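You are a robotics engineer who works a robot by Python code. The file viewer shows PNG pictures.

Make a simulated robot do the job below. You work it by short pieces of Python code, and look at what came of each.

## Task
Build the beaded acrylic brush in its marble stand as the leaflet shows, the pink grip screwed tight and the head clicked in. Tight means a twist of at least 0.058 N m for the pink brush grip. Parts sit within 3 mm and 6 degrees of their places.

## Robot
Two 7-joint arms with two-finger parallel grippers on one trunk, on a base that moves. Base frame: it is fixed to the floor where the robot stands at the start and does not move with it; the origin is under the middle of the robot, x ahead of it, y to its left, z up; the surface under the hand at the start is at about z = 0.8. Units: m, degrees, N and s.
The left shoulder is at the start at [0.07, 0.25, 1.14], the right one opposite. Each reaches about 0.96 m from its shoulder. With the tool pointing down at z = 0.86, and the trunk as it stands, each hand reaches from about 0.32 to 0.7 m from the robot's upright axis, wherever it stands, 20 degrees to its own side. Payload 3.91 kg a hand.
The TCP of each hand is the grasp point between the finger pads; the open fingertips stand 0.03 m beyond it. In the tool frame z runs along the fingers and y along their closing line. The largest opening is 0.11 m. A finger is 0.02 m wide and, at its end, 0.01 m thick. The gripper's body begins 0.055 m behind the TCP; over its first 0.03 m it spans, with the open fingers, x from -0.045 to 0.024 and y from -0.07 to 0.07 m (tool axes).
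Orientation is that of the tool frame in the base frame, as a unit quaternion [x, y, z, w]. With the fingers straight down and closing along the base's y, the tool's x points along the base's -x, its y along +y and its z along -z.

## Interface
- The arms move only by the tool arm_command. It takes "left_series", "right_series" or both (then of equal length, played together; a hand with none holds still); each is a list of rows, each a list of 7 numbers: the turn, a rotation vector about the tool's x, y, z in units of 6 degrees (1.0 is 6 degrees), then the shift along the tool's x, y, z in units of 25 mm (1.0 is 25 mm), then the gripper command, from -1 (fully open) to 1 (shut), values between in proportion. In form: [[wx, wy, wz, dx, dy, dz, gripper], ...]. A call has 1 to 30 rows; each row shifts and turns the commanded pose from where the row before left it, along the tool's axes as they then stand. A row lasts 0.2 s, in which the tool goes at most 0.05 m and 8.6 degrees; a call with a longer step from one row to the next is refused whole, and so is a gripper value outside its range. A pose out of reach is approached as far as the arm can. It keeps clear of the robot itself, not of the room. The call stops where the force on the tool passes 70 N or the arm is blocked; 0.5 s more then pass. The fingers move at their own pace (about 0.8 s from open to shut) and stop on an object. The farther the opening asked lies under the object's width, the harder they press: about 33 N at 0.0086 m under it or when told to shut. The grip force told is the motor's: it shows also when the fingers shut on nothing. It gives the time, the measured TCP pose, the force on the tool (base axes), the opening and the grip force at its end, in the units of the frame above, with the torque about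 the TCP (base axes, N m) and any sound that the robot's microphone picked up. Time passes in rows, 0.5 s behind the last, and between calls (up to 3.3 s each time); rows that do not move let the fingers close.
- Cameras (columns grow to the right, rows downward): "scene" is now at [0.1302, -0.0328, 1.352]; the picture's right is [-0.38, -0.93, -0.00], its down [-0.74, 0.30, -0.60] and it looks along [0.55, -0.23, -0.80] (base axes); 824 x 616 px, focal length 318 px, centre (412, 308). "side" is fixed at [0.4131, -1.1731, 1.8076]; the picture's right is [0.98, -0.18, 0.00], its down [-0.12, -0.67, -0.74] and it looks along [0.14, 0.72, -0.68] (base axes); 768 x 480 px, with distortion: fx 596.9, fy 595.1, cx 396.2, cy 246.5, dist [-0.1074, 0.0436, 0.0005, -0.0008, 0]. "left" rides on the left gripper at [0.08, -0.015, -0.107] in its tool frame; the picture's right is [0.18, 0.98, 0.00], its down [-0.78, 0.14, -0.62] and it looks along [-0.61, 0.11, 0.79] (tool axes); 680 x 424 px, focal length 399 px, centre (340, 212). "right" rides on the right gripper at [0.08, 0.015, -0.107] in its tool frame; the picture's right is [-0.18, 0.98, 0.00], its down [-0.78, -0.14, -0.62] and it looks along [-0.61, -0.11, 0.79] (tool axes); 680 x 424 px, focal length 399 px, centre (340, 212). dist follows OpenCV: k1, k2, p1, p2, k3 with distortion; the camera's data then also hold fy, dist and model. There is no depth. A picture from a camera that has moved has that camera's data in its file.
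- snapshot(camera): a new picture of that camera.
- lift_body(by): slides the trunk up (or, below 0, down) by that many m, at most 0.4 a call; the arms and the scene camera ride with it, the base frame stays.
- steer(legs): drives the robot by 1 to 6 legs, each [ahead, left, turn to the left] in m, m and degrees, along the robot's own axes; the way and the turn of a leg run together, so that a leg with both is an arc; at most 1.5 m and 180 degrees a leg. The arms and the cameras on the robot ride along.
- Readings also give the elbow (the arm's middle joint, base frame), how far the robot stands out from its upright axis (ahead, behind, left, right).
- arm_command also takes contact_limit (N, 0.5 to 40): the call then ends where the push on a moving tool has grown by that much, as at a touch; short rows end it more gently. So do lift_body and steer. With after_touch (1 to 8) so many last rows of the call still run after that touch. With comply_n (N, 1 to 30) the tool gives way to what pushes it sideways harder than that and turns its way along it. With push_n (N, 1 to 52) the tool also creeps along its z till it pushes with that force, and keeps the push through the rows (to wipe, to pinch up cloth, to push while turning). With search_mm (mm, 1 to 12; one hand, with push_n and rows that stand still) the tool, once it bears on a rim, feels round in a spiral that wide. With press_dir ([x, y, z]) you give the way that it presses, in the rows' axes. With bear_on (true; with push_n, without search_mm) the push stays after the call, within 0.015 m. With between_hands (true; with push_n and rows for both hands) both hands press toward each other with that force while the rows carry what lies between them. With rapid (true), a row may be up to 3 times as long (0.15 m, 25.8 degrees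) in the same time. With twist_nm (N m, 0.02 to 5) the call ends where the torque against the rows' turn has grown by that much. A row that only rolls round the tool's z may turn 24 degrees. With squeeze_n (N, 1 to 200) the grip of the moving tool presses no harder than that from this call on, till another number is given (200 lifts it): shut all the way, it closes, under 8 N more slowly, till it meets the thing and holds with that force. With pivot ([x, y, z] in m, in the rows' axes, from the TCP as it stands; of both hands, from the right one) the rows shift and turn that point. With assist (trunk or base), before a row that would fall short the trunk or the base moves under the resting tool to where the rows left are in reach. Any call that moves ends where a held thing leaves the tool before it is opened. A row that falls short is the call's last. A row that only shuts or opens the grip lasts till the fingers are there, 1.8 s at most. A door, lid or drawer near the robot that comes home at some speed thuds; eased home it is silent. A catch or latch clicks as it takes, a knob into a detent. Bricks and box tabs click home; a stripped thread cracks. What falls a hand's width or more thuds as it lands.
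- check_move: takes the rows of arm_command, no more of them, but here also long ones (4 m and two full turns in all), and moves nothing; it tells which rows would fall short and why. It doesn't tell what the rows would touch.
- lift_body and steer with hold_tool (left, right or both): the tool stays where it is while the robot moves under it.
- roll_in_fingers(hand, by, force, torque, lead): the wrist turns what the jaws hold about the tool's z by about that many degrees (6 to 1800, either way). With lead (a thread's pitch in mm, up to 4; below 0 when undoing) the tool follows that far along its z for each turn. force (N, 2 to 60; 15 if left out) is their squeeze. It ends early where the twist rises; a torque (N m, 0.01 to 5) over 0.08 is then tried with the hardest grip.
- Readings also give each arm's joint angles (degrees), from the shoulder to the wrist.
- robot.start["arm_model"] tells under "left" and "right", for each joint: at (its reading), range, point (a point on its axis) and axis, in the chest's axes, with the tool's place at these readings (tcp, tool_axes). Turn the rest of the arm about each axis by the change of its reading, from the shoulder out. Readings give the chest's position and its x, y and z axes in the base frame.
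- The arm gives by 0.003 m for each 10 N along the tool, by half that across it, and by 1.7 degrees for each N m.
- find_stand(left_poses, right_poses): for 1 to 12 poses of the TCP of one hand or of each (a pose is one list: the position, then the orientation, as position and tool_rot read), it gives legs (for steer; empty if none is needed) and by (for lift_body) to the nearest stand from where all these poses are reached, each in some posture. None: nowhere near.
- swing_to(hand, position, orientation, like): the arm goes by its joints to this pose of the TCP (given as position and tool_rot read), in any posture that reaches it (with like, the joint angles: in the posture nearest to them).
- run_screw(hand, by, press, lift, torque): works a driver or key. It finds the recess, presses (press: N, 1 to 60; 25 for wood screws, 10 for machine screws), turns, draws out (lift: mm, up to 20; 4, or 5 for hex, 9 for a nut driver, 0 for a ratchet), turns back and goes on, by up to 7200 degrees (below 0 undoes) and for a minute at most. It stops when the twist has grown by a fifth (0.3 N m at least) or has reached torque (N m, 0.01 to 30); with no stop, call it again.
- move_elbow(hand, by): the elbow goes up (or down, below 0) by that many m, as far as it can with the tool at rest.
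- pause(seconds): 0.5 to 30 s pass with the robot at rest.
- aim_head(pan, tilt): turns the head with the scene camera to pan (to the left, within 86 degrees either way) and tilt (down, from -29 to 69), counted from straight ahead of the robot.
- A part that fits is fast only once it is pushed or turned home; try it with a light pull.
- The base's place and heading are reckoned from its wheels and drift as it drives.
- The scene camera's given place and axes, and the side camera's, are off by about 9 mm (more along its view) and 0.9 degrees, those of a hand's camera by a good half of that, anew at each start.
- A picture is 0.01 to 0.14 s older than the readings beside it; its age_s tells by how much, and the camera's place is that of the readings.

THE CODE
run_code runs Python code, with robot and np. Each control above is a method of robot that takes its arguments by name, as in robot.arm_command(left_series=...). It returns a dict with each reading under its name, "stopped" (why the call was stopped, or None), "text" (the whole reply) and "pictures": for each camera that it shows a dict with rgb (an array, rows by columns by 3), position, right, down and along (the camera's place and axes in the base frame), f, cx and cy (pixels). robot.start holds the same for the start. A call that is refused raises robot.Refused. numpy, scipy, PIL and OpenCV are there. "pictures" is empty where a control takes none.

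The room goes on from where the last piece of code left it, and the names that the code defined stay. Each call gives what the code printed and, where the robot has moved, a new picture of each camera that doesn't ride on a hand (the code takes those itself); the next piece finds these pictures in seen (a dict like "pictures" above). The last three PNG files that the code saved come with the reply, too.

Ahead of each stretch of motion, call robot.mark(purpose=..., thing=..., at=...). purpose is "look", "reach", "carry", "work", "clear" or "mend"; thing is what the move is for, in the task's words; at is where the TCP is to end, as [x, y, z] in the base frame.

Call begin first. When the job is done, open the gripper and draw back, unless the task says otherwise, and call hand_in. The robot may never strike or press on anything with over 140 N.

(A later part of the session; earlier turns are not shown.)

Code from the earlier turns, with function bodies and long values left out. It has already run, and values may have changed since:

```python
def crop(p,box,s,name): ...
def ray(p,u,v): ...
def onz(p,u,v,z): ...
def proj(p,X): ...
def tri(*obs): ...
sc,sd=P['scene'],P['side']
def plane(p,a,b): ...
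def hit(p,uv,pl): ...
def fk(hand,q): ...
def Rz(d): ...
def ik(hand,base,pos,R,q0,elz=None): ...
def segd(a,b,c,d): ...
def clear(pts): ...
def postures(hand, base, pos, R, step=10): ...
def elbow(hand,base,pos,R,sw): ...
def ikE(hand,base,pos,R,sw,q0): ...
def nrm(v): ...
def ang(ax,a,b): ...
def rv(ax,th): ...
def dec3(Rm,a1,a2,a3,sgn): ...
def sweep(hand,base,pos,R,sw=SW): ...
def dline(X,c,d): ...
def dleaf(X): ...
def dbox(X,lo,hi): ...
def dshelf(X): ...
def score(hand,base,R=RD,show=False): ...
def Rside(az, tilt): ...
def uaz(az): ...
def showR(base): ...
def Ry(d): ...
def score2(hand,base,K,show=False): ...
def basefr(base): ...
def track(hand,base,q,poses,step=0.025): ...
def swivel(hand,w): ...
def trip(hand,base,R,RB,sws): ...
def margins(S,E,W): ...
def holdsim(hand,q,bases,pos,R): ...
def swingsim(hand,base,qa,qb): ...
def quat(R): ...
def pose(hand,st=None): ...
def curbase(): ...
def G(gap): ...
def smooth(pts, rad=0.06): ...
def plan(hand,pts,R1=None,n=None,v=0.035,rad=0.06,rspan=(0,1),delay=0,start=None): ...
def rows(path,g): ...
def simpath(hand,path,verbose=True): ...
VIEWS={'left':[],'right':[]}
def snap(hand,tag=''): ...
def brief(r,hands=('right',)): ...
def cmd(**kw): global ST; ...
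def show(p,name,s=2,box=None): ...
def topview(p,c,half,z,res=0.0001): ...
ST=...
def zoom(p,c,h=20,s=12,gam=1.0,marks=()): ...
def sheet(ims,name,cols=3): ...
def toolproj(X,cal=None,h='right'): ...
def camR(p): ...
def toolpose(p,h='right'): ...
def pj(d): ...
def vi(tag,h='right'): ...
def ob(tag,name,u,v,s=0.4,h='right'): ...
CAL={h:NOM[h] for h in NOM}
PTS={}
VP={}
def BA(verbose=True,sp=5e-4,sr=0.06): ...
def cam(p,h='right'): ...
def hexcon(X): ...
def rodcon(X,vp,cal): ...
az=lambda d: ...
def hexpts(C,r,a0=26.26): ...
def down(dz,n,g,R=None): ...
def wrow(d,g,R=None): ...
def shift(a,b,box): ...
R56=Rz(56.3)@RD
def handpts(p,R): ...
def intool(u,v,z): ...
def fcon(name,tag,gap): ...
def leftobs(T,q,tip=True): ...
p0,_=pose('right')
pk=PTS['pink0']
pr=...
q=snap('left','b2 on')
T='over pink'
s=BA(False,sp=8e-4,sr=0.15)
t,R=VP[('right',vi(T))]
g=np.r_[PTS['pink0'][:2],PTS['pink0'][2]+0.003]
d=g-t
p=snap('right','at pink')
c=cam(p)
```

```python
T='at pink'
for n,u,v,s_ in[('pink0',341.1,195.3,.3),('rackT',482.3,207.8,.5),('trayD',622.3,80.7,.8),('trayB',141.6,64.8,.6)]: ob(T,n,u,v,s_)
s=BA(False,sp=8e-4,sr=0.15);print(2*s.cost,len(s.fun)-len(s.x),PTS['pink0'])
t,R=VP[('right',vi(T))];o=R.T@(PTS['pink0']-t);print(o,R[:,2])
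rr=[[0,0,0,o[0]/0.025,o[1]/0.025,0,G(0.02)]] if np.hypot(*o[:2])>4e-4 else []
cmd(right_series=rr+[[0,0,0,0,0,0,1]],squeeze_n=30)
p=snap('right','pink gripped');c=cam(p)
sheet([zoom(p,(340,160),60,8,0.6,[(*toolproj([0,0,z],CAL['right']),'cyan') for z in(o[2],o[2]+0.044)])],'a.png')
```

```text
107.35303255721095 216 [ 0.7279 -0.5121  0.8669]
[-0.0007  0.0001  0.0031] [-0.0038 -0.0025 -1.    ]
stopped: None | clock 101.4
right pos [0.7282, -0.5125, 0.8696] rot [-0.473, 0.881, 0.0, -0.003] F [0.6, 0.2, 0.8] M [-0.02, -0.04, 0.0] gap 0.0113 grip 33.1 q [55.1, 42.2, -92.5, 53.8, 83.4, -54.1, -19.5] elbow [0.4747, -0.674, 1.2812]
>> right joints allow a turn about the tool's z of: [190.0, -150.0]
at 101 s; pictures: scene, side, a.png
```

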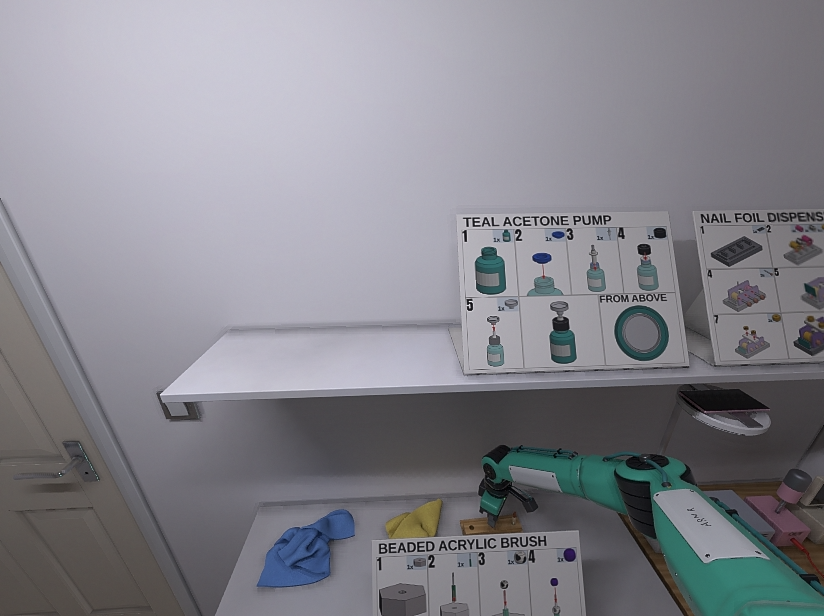

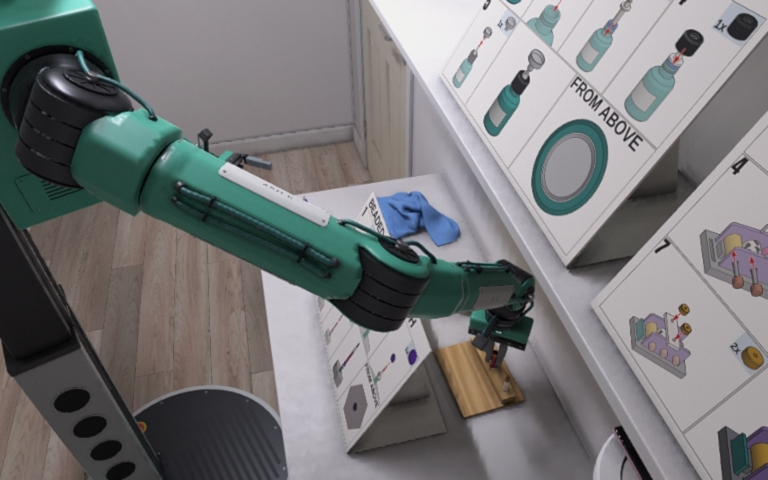

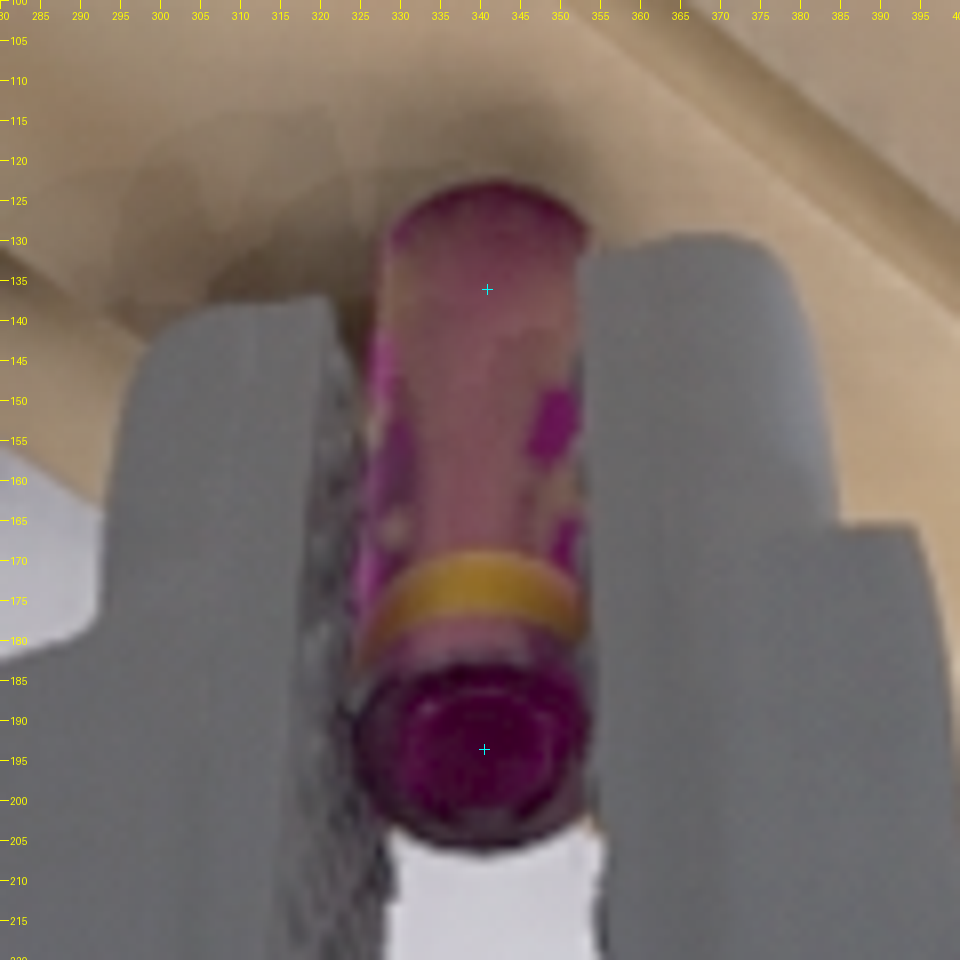

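```python
p0,_=pose('right');tg=PTS['tip1']+[0,0,0.063+0.016]
pr=plan('right',[p0+[0,0,0.072],(0.705,-0.39,0.945),(0.70,-0.14,0.945),(0.61,-0.035,0.955),tg+[0.07,-0.012,0.002],tg],R56,rad=0.03,n=27)
simpath('right',pr);print(np.array([x[0] for x in pr[:6]]))
robot.mark(purpose="carry",thing="pink brush grip",at=tg.tolist())
cmd(right_series=rows(pr,1)+[[0,0,0,0,0,0,1]]*2)
p=snap('right','pink over pin');q=snap('left','pink over pin');show(p,'r.png')
sheet([zoom(p,(341,115),30,12,0.8),zoom(q,(322,95),30,12,0.8)],'a.png',3)
cr=cam(p);sheet([zoom(p,proj(cr,PTS[n]),14,12,0.8,[proj(cr,PTS[n])]) for n in('V326','V266','V146','V86')],'b.png',4)
```

```text
right 27 rows; end q [  63.   -9. -100.   62.   68.  -73.   43.] elbow [ 0.436 -0.327  1.278] swivel 99; arm-leaflet 0.069 arm-shelf 0.058 hand-leaflet 0.043 hand-shelf/wall 0.025 err 0.0000
[[ 0.7282 -0.5125  0.8696]
 [ 0.7282 -0.5125  0.8821]
 [ 0.7282 -0.5125  0.9071]
 [ 0.7265 -0.5035  0.9358]
 [ 0.7209 -0.4742  0.9427]
 [ 0.7151 -0.4434  0.9435]]
stopped: None | clock 107.9
right pos [0.3957, 0.0236, 0.9739] rot [-0.471, 0.882, 0.002, 0.003] F [-0.2, 0.1, -0.1] M [-0.01, 0.03, -0.01] gap 0.0112 grip 33.1 q [62.9, -8.7, -100.5, 63.2, 67.5, -72.9, 43.9] elbow [0.438, -0.3309, 1.2794]
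>> right joints allow a turn about the tool's z of: [140.0, -210.0]
at 108 s; pictures: scene, side, r.png, a.png, b.png
```

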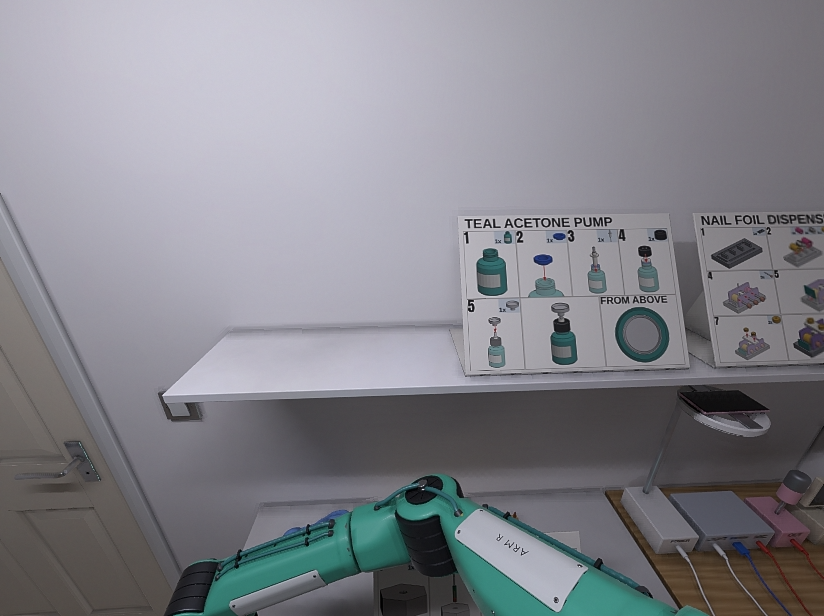

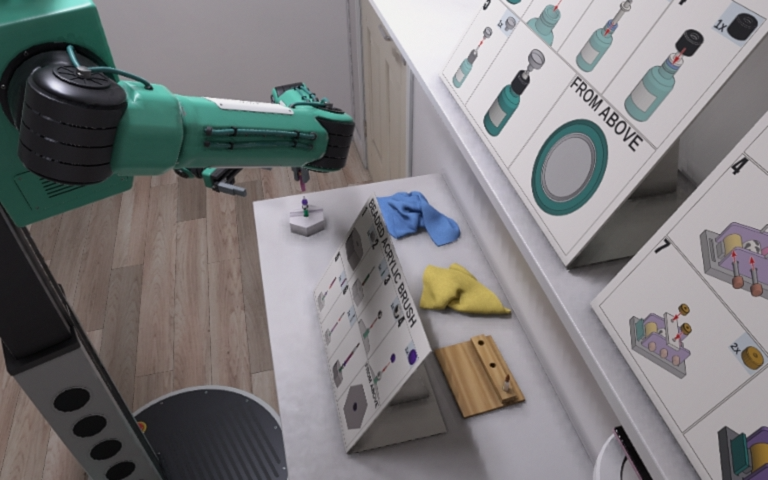

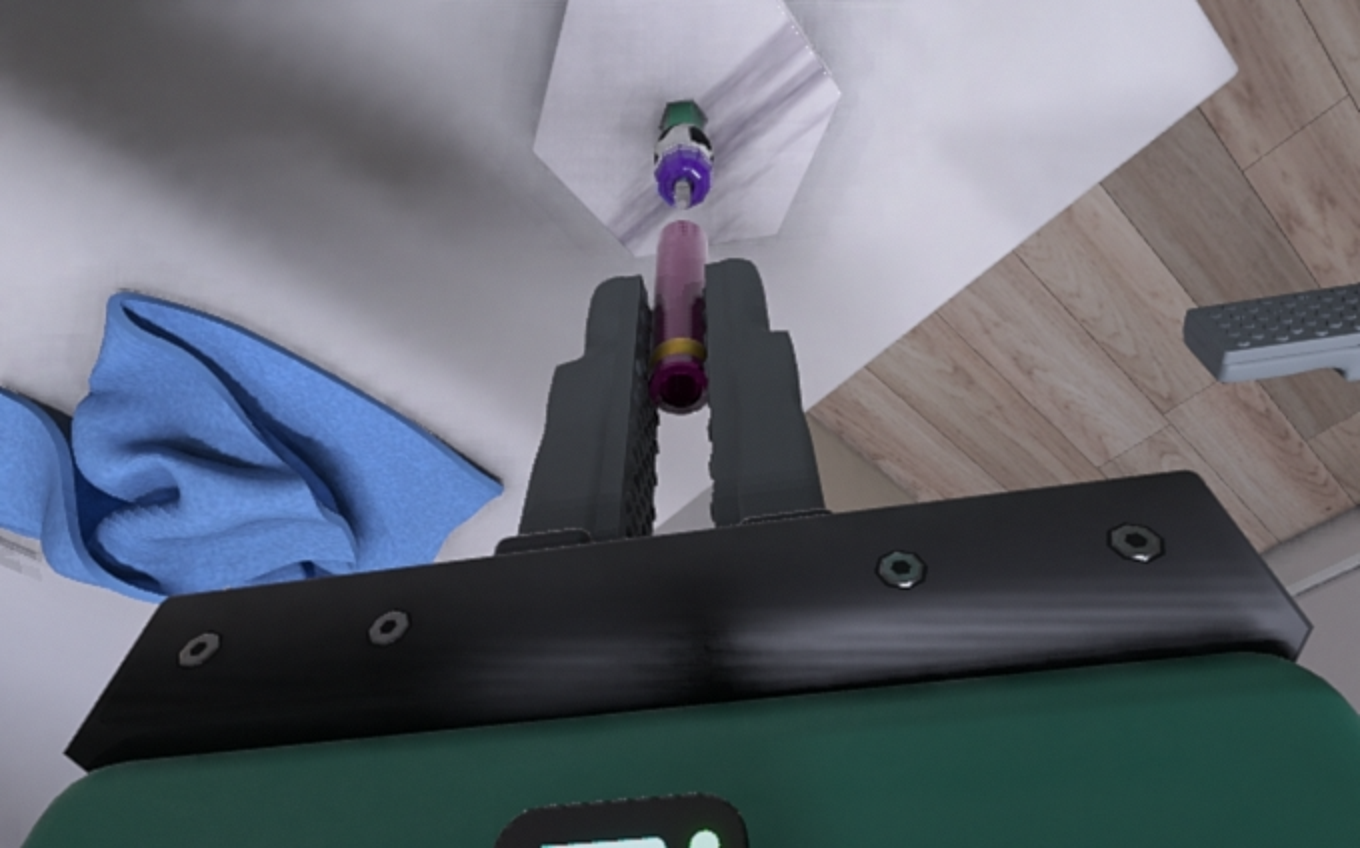

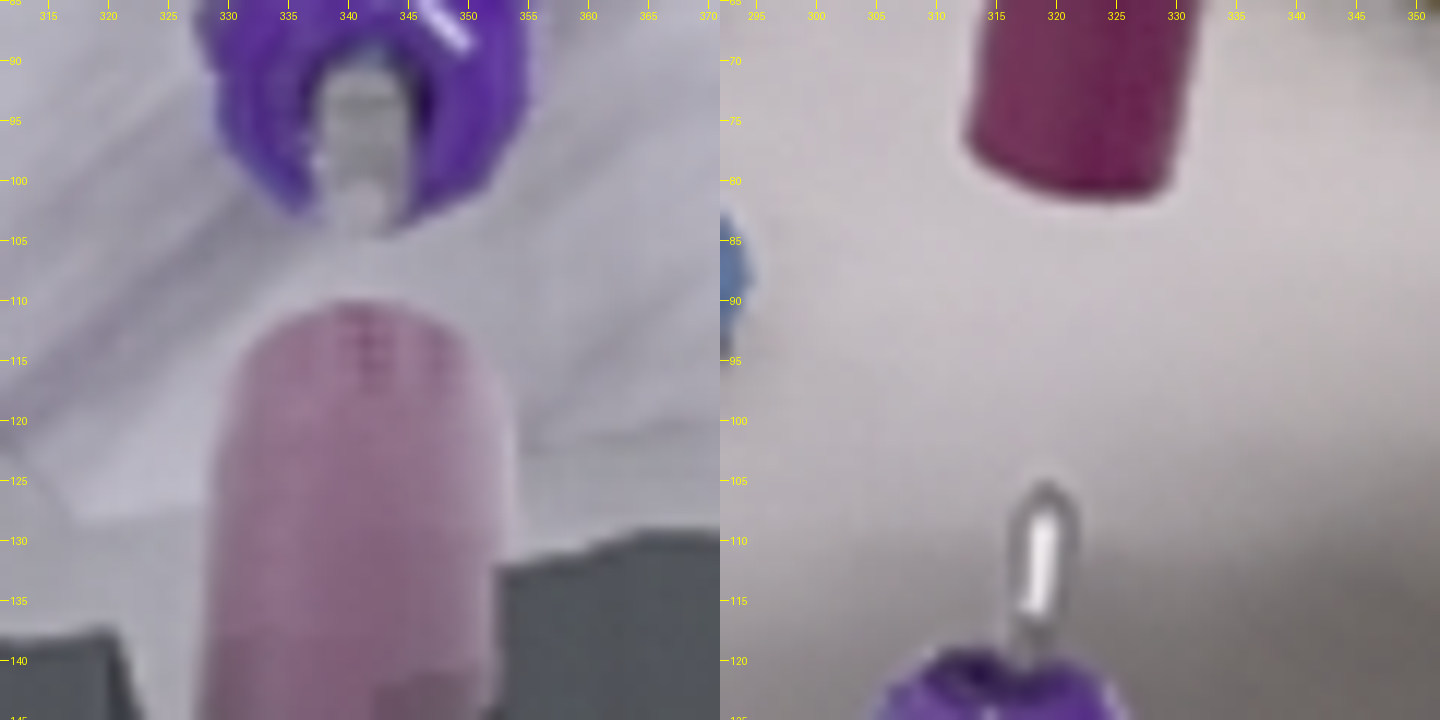

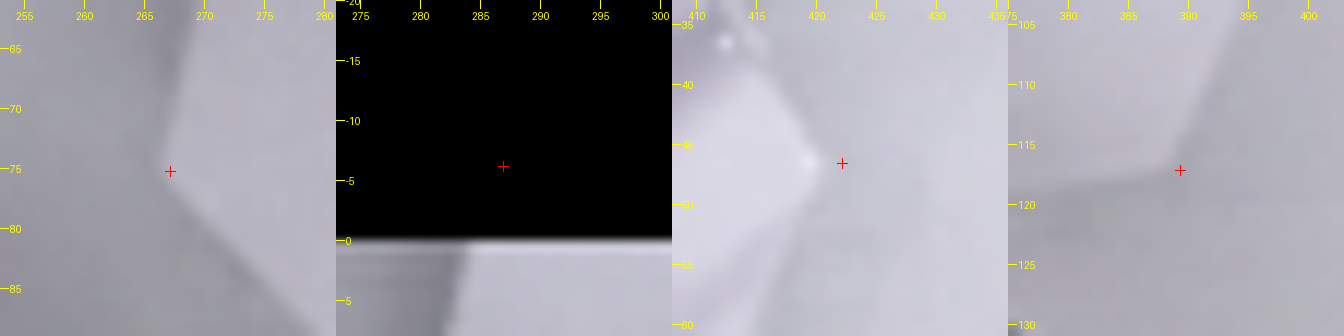

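```python
print('leaflet shift',shift(sd,seen['side'],(335,300,425,440)))
sheet([zoom(sd,(375,215),40,6),zoom(seen['side'],(375,215),40,6)],'a.png')
T='pink over pin'
for n,u,v,s_ in[('tip1',341.3,102,.4),('V326',266.3,76.2,.4),('V146',420.7,47,.5),('V86',388.6,117.2,.5),('pkb',341.4,120.6,.4)]: ob(T,n,u,v,s_)
print(leftobs(T,q));ob(T,'pkb',321,78.3,.3,'left')
s=BA(False,sp=8e-4,sr=0.15);print(2*s.cost,len(s.fun)-len(s.x))
t,R=VP[('right',vi(T))];PKB=R.T@(PTS['pkb']-t);print('pink bottom in tool',PKB,'top',intool(339.9,194.4,0.003),R[:,2])
print('offset',PTS['tip1']-PTS['pkb'],R.T@(PTS['tip1']-PTS['pkb']),'tip vs hole',PTS['tip1']-PTS['hole'])
```

```text
leaflet shift [-0.1528  0.135 ]
[0.0165 0.0029]
113.93824912516259 235
pink bottom in tool [0.0002 0.0002 0.0623] top [-0.0002 -0.0003  0.003 ] [ 0.0012  0.0035 -1.    ]
offset [-0.0009 -0.001  -0.0187] [0.0014 0.0002 0.0187] tip vs hole [0.0003 0.0001 0.0626]
at 108 s; pictures: a.png
```

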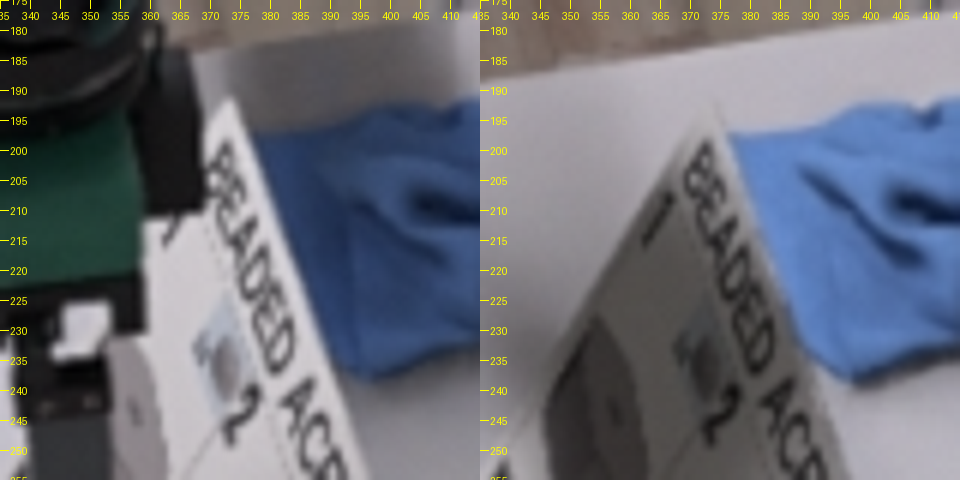

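```python
d=PTS['tip1']-PTS['pkb']+[0,0,0.0035]
robot.mark(purpose="carry",thing="pink brush grip",at=(t+d).tolist())
cmd(right_series=[wrow([d[0]*.5,d[1]*.5,d[2]*.3],1),wrow([d[0]*.5,d[1]*.5,d[2]*.4],1),wrow([0,0,d[2]*.2],1),wrow([0,0,d[2]*.1],1),wrow([0,0,0],1),wrow([0,0,0],1)])
p=snap('right','pink near');q=snap('left','pink near')
sheet([zoom(p,(341,110),24,15,0.8),zoom(q,(320,105),24,15,0.8)],'a.png',3)
```

```text
stopped: None | clock 109.2
right pos [0.396, 0.0238, 0.9581] rot [-0.471, 0.882, 0.002, 0.003] F [0.0, 0.4, 0.2] M [0.01, -0.01, -0.03] gap 0.0112 grip 33.0 q [61.5, -9.2, -100.9, 61.3, 66.8, -71.8, 43.1] elbow [0.4303, -0.3305, 1.272]
>> right joints allow a turn about the tool's z of: [140.0, -210.0]
at 109 s; pictures: scene, side, a.png
```

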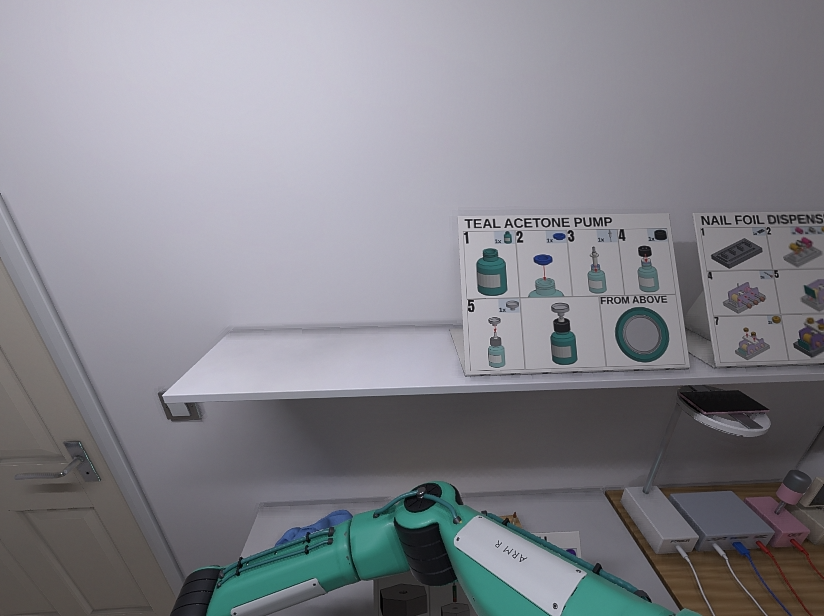

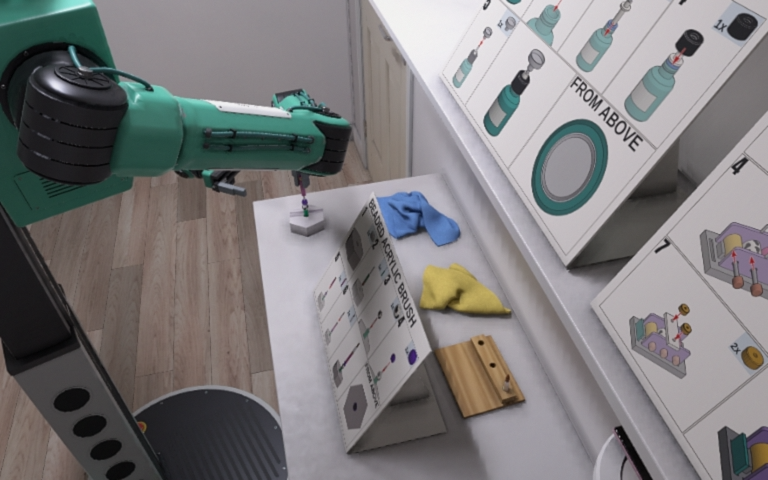

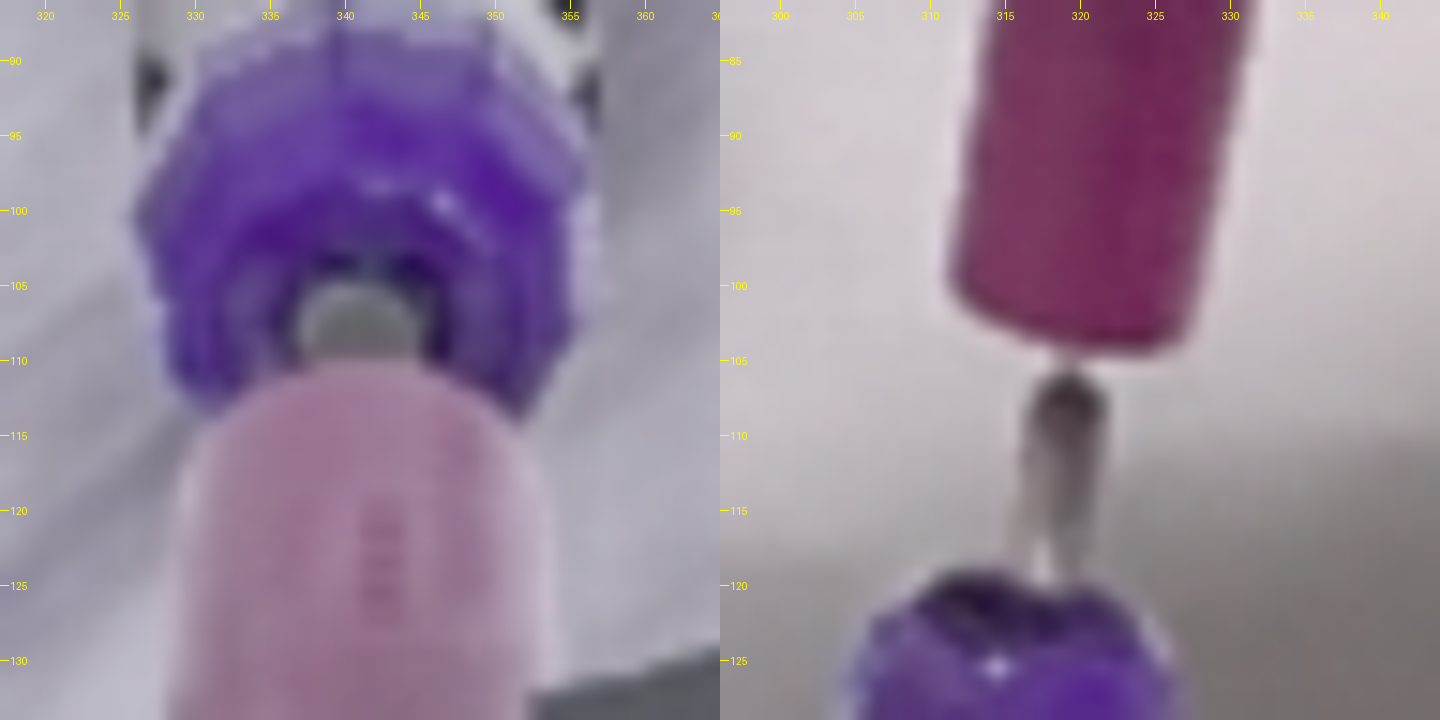

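```python
robot.mark(purpose="carry",thing="pink brush grip",at=[0.3955,0.023,0.951])
cmd(right_series=[[0,0,0,0.0003/0.025,-0.0001/0.025,0.001/0.025,1]]+down(0.015,10,1),contact_limit=4)
p=snap('right','pink on');q=snap('left','pink on')
sheet([zoom(p,(341,115),30,12,0.8),zoom(q,(320,108),30,12,0.8)],'a.png',3)
```

```text
stopped: stopped in row 10 (right hand): the force on the tool changed by as much as was asked; the commanded pose now lies on the row's line, as far along as the tool got | clock 111.8
right pos [0.3947, 0.0224, 0.9456] rot [-0.471, 0.882, 0.0, 0.003] F [0.4, -0.7, -0.7] M [-0.06, -0.06, -0.02] gap 0.0112 grip 32.6 q [60.4, -9.7, -101.2, 59.6, 66.1, -71.0, 42.4] elbow [0.425, -0.3308, 1.2659]
>> right joints allow a turn about the tool's z of: [140.0, -210.0]
>> stopped in row 10 (right hand): the force on the tool changed by as much as was asked; the commanded pose now lies on the row's line, as far along as the tool got
at 112 s; pictures: scene, side, a.png
```

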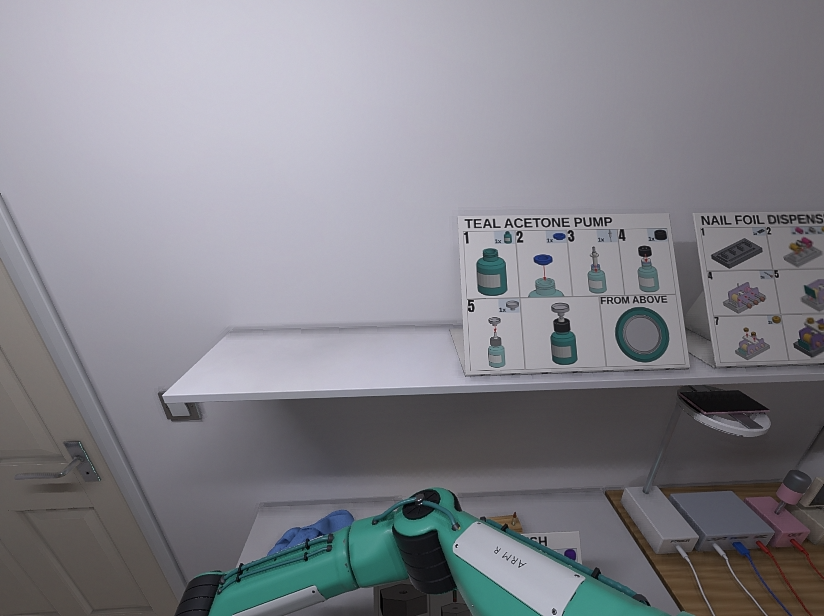

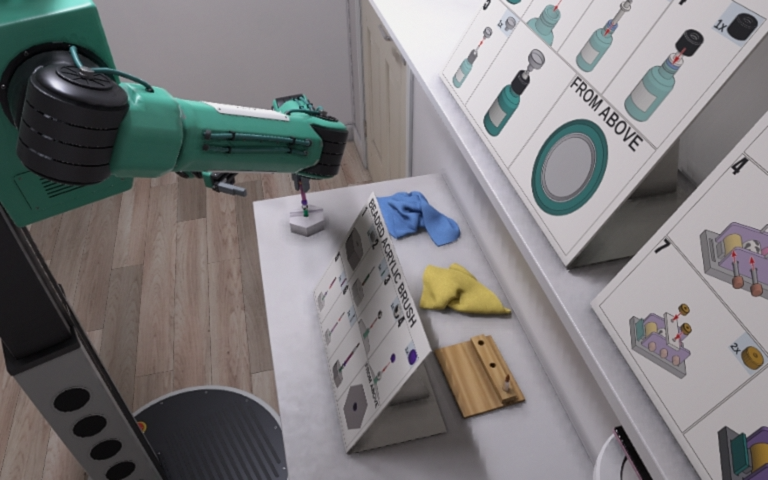

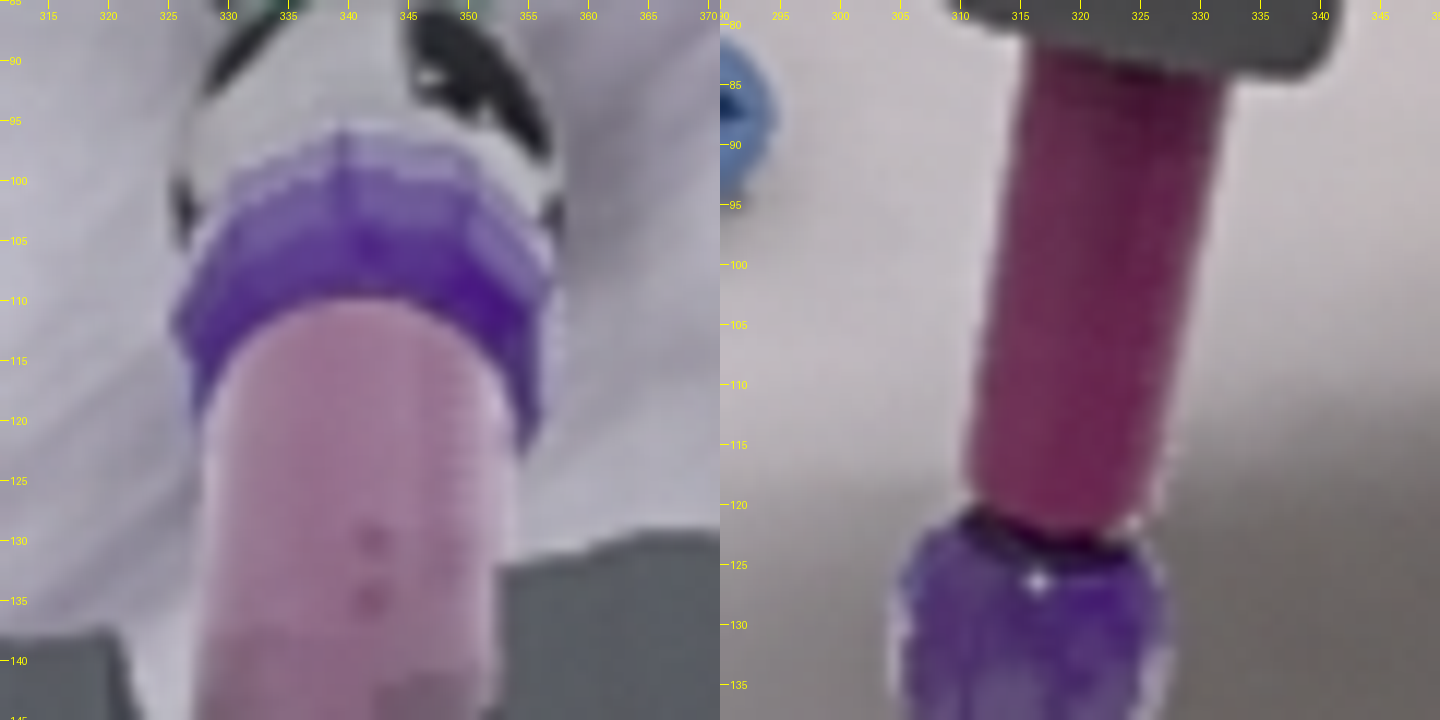

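```python
H=PTS['hole'];azs=az(PTS['V146']-H);print(azs)
Rh=Rside(azs,25);gl=np.r_[(H+0.032*uaz(azs))[:2],0.833]
pl=plan('left',[gl-Rh[:,2]*0.045,gl],Rh,n=12,rspan=(0,0.7),rad=0.03)
lg,HL=simpath('left',pl)
for pp,R_ in pl[::2]+[pl[-1]]:
    cpts=np.array([(x,y,z) for x in(.06,.12) for y in(-.04,.01) for z in(-.085,-.135)]+[(-.045,0,-.055),(-.045,0,-.085),(-.01,0,.03),(0,0,-.19)])@R_.T+pp
    print(pp.round(3),'cam top z %.3f min radial %.3f | body low z %.3f tip low %.3f wrist z %.3f'%(cpts[:8,2].max(),np.hypot(*(cpts[:8,:2]-H[:2]).T).min(),cpts[8:10,2].min(),cpts[10,2],cpts[11,2]))
print(robot.check_move(left_series=rows(pl,-1))['text'])
```

```text
146.47131804184903
left 12 rows; end q [  18.   41.  -67.   72.   -6.   22. -140.] elbow [-0.041  0.194  1.165] swivel 93; arm-leaflet 0.365 arm-shelf 0.521 hand-leaflet 0.208 hand-shelf/wall 0.398 err 0.0000
[0.262 0.095 0.92 ] cam top z 1.041 min radial 0.236 | body low z 0.875 tip low 0.910 wrist z 0.921
[0.274 0.09  0.909] cam top z 1.039 min radial 0.215 | body low z 0.868 tip low 0.897 wrist z 0.923
[0.294 0.081 0.89 ] cam top z 1.034 min radial 0.178 | body low z 0.857 tip low 0.875 wrist z 0.927
[0.314 0.072 0.872] cam top z 1.027 min radial 0.140 | body low z 0.846 tip low 0.853 wrist z 0.930
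[0.334 0.062 0.854] cam top z 1.020 min radial 0.100 | body low z 0.836 tip low 0.832 wrist z 0.934
[0.356 0.049 0.84 ] cam top z 1.006 min radial 0.075 | body low z 0.823 tip low 0.819 wrist z 0.921
[0.369 0.04  0.833] cam top z 0.999 min radial 0.059 | body low z 0.815 tip low 0.811 wrist z 0.913
[0.369 0.04  0.833] cam top z 0.999 min radial 0.059 | body low z 0.815 tip low 0.811 wrist z 0.913
every row is in reach
at 112 s; pictures: scene, side
```

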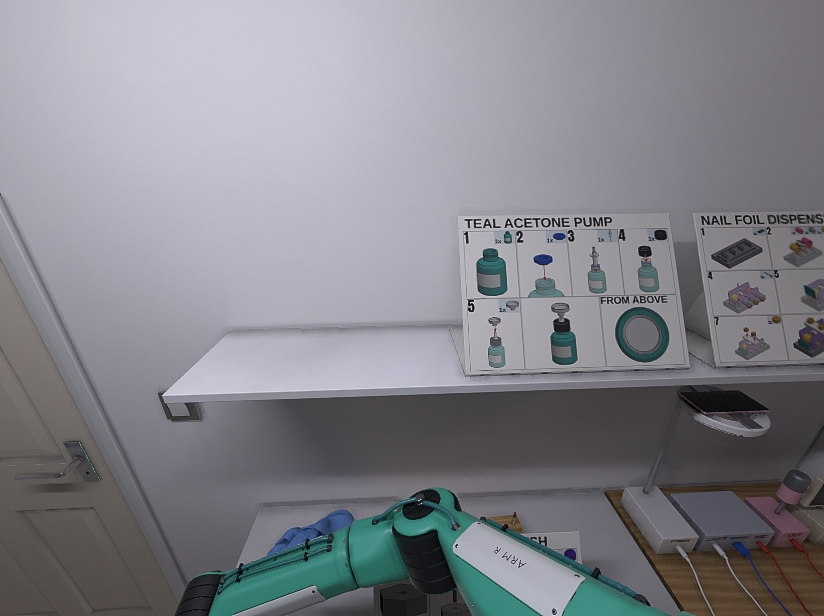

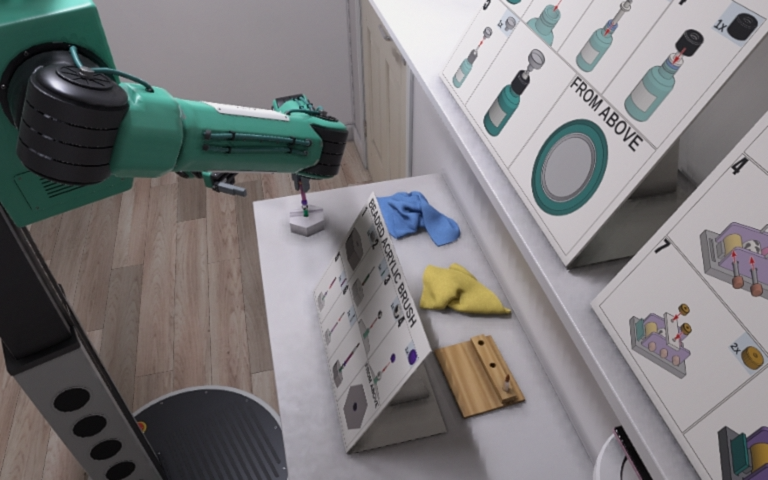

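```python
lref=q
Rh=Rside(azs,22);gl=np.r_[(H+0.037*uaz(azs))[:2],0.8325]
pl=plan('left',[gl+0.05*uaz(azs)+[0,0,0.012],gl],Rh,n=12,rspan=(0,0.6),rad=0.03)
simpath('left',pl)
robot.mark(purpose="reach",thing="marble stand",at=gl.tolist())
cmd(left_series=rows(pl,-1)+[[0,0,0,0,0,0,-1]])
q=snap('left','at stand');show(q,'l.png');p=snap('right','left near');show(p,'r.png')
cl=cam(q,'left');sheet([zoom(q,proj(cl,PTS[n]),14,12,0.8,[proj(cl,PTS[n])]) for n in('V326','V266','V206','V146','V86','V26')],'b.png',3)
print(cl['t'],gl,cl['R'].T@(H-cl['t']))
```

```text
left 12 rows; end q [  16.   40.  -65.   71.   -5.   26. -143.] elbow [-0.048  0.187  1.158] swivel 94; arm-leaflet 0.371 arm-shelf 0.533 hand-leaflet 0.211 hand-shelf/wall 0.402 err 0.0000
stopped: None | clock 114.6
left pos [0.3645, 0.0423, 0.8336] rot [0.794, -0.238, 0.536, 0.159] F [0.1, -0.6, -0.1] M [-0.01, 0.02, 0.01] gap 0.1101 grip 0.1 q [15.0, 40.1, -62.7, 71.8, -6.9, 24.9, -141.7] elbow [-0.054, 0.184, 1.1578]
>> left joints allow a turn about the tool's z of: [60.0, -360.0]
[0.3648 0.0431 0.8339] [0.3644 0.0431 0.8325] [0.0113 0.0004 0.035 ]
at 115 s; pictures: scene, side, l.png, r.png, b.png
```

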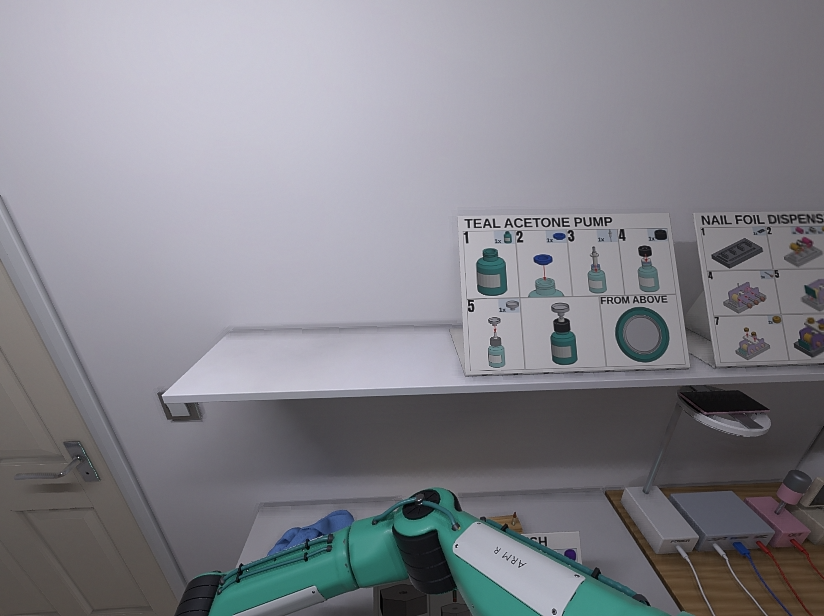

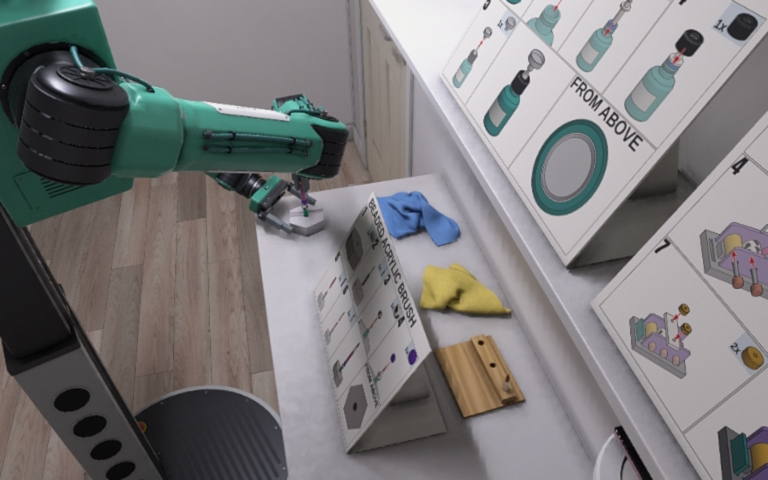

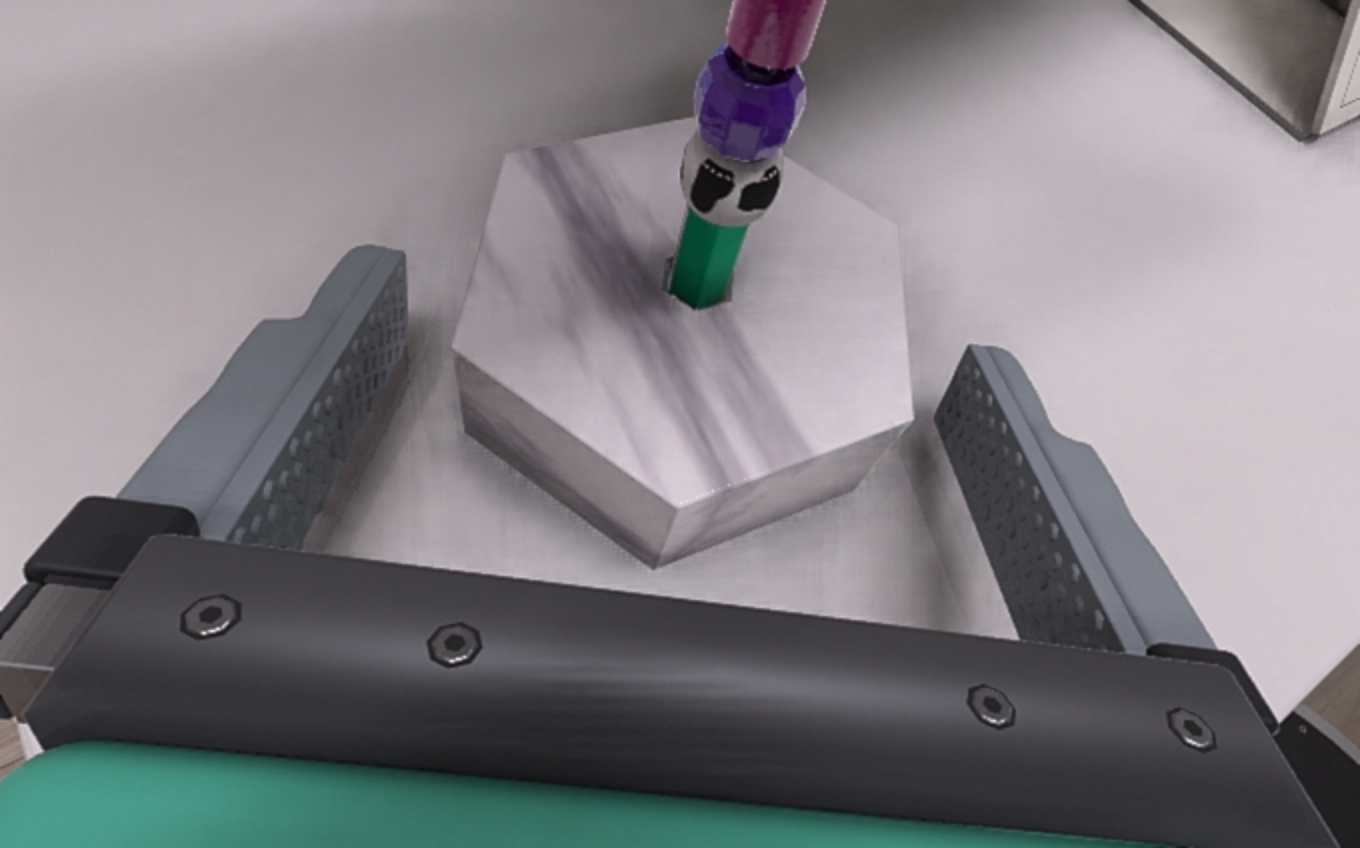

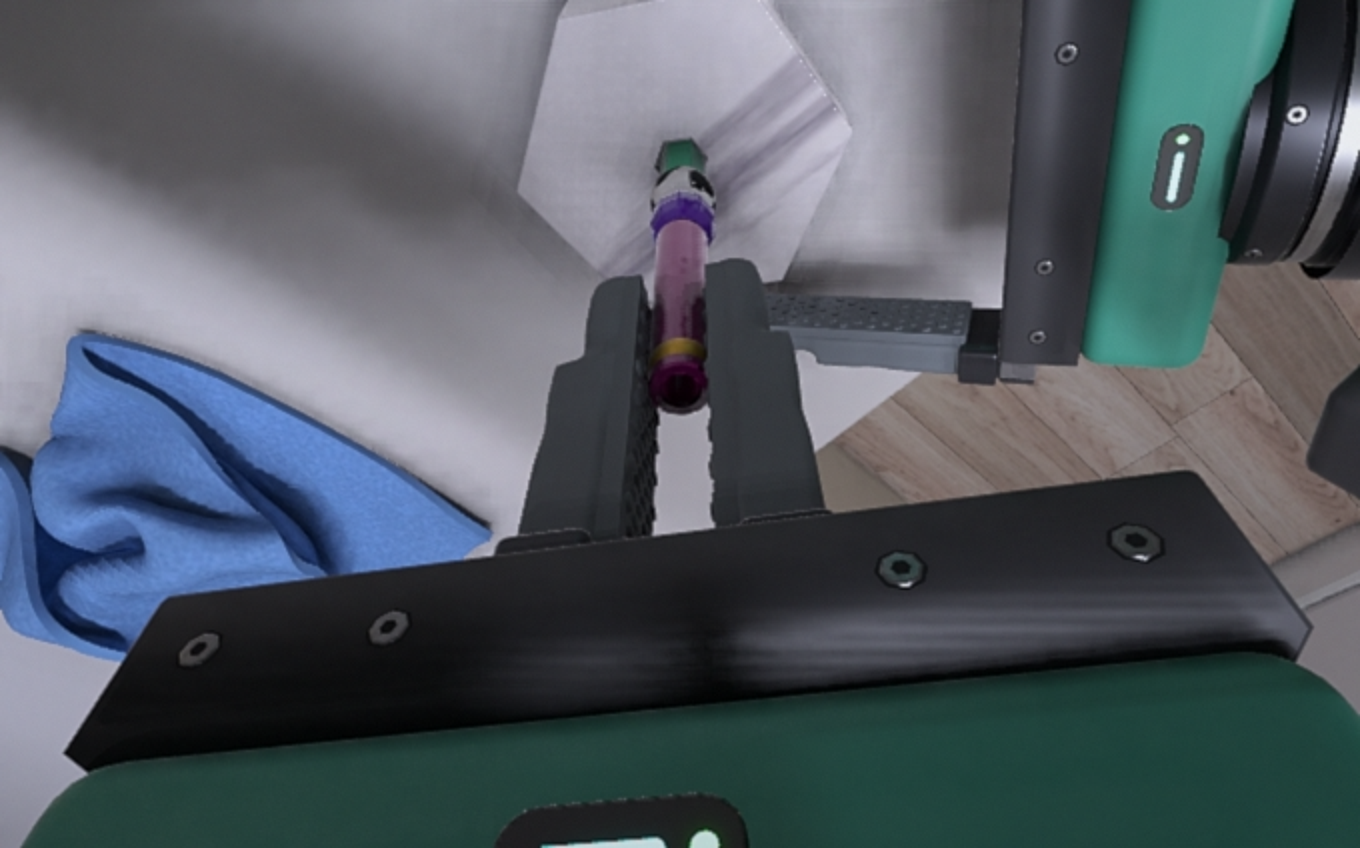

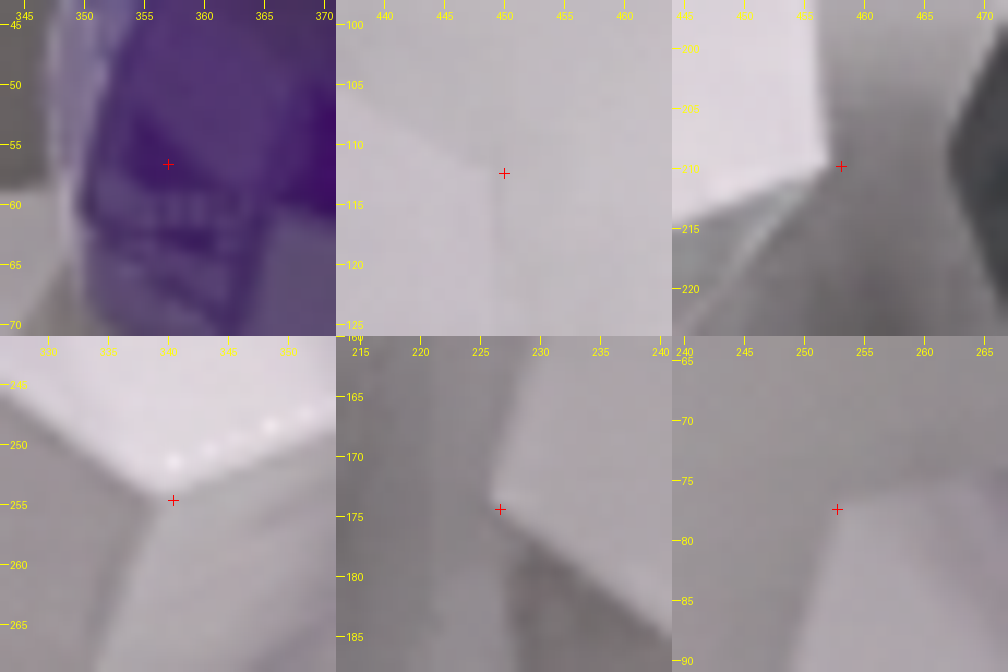

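```python
robot.mark(purpose="work",thing="marble stand",at=gl.tolist())
cmd(left_series=[[0,0,0,0,0,0,1]],squeeze_n=20)
print(ST['right_wrist_force'],ST['right_grip_force'])
q0=snap('left','holding');p=snap('right','held stand')
print('stand shift in right cam',shift(VIEWS['right'][-2],p,(265,20,420,90)))
sheet([zoom(q0,(380,40),36,12,0.7)],'a.png')
```

```text
stopped: None | clock 116.0
left pos [0.365, 0.0425, 0.8332] rot [0.794, -0.237, 0.536, 0.162] F [0.0, 0.3, 0.9] M [0.14, -0.25, 0.1] gap 0.0859 grip 19.8 q [15.8, 40.3, -64.2, 71.5, -4.6, 25.1, -143.0] elbow [-0.0492, 0.1879, 1.1575]
>> left joints allow a turn about the tool's z of: [60.0, -360.0]
[-0.2, -0.6, 1.5] 32.8
stand shift in right cam [0.0455 0.0571]
at 116 s; pictures: scene, side, a.png
```

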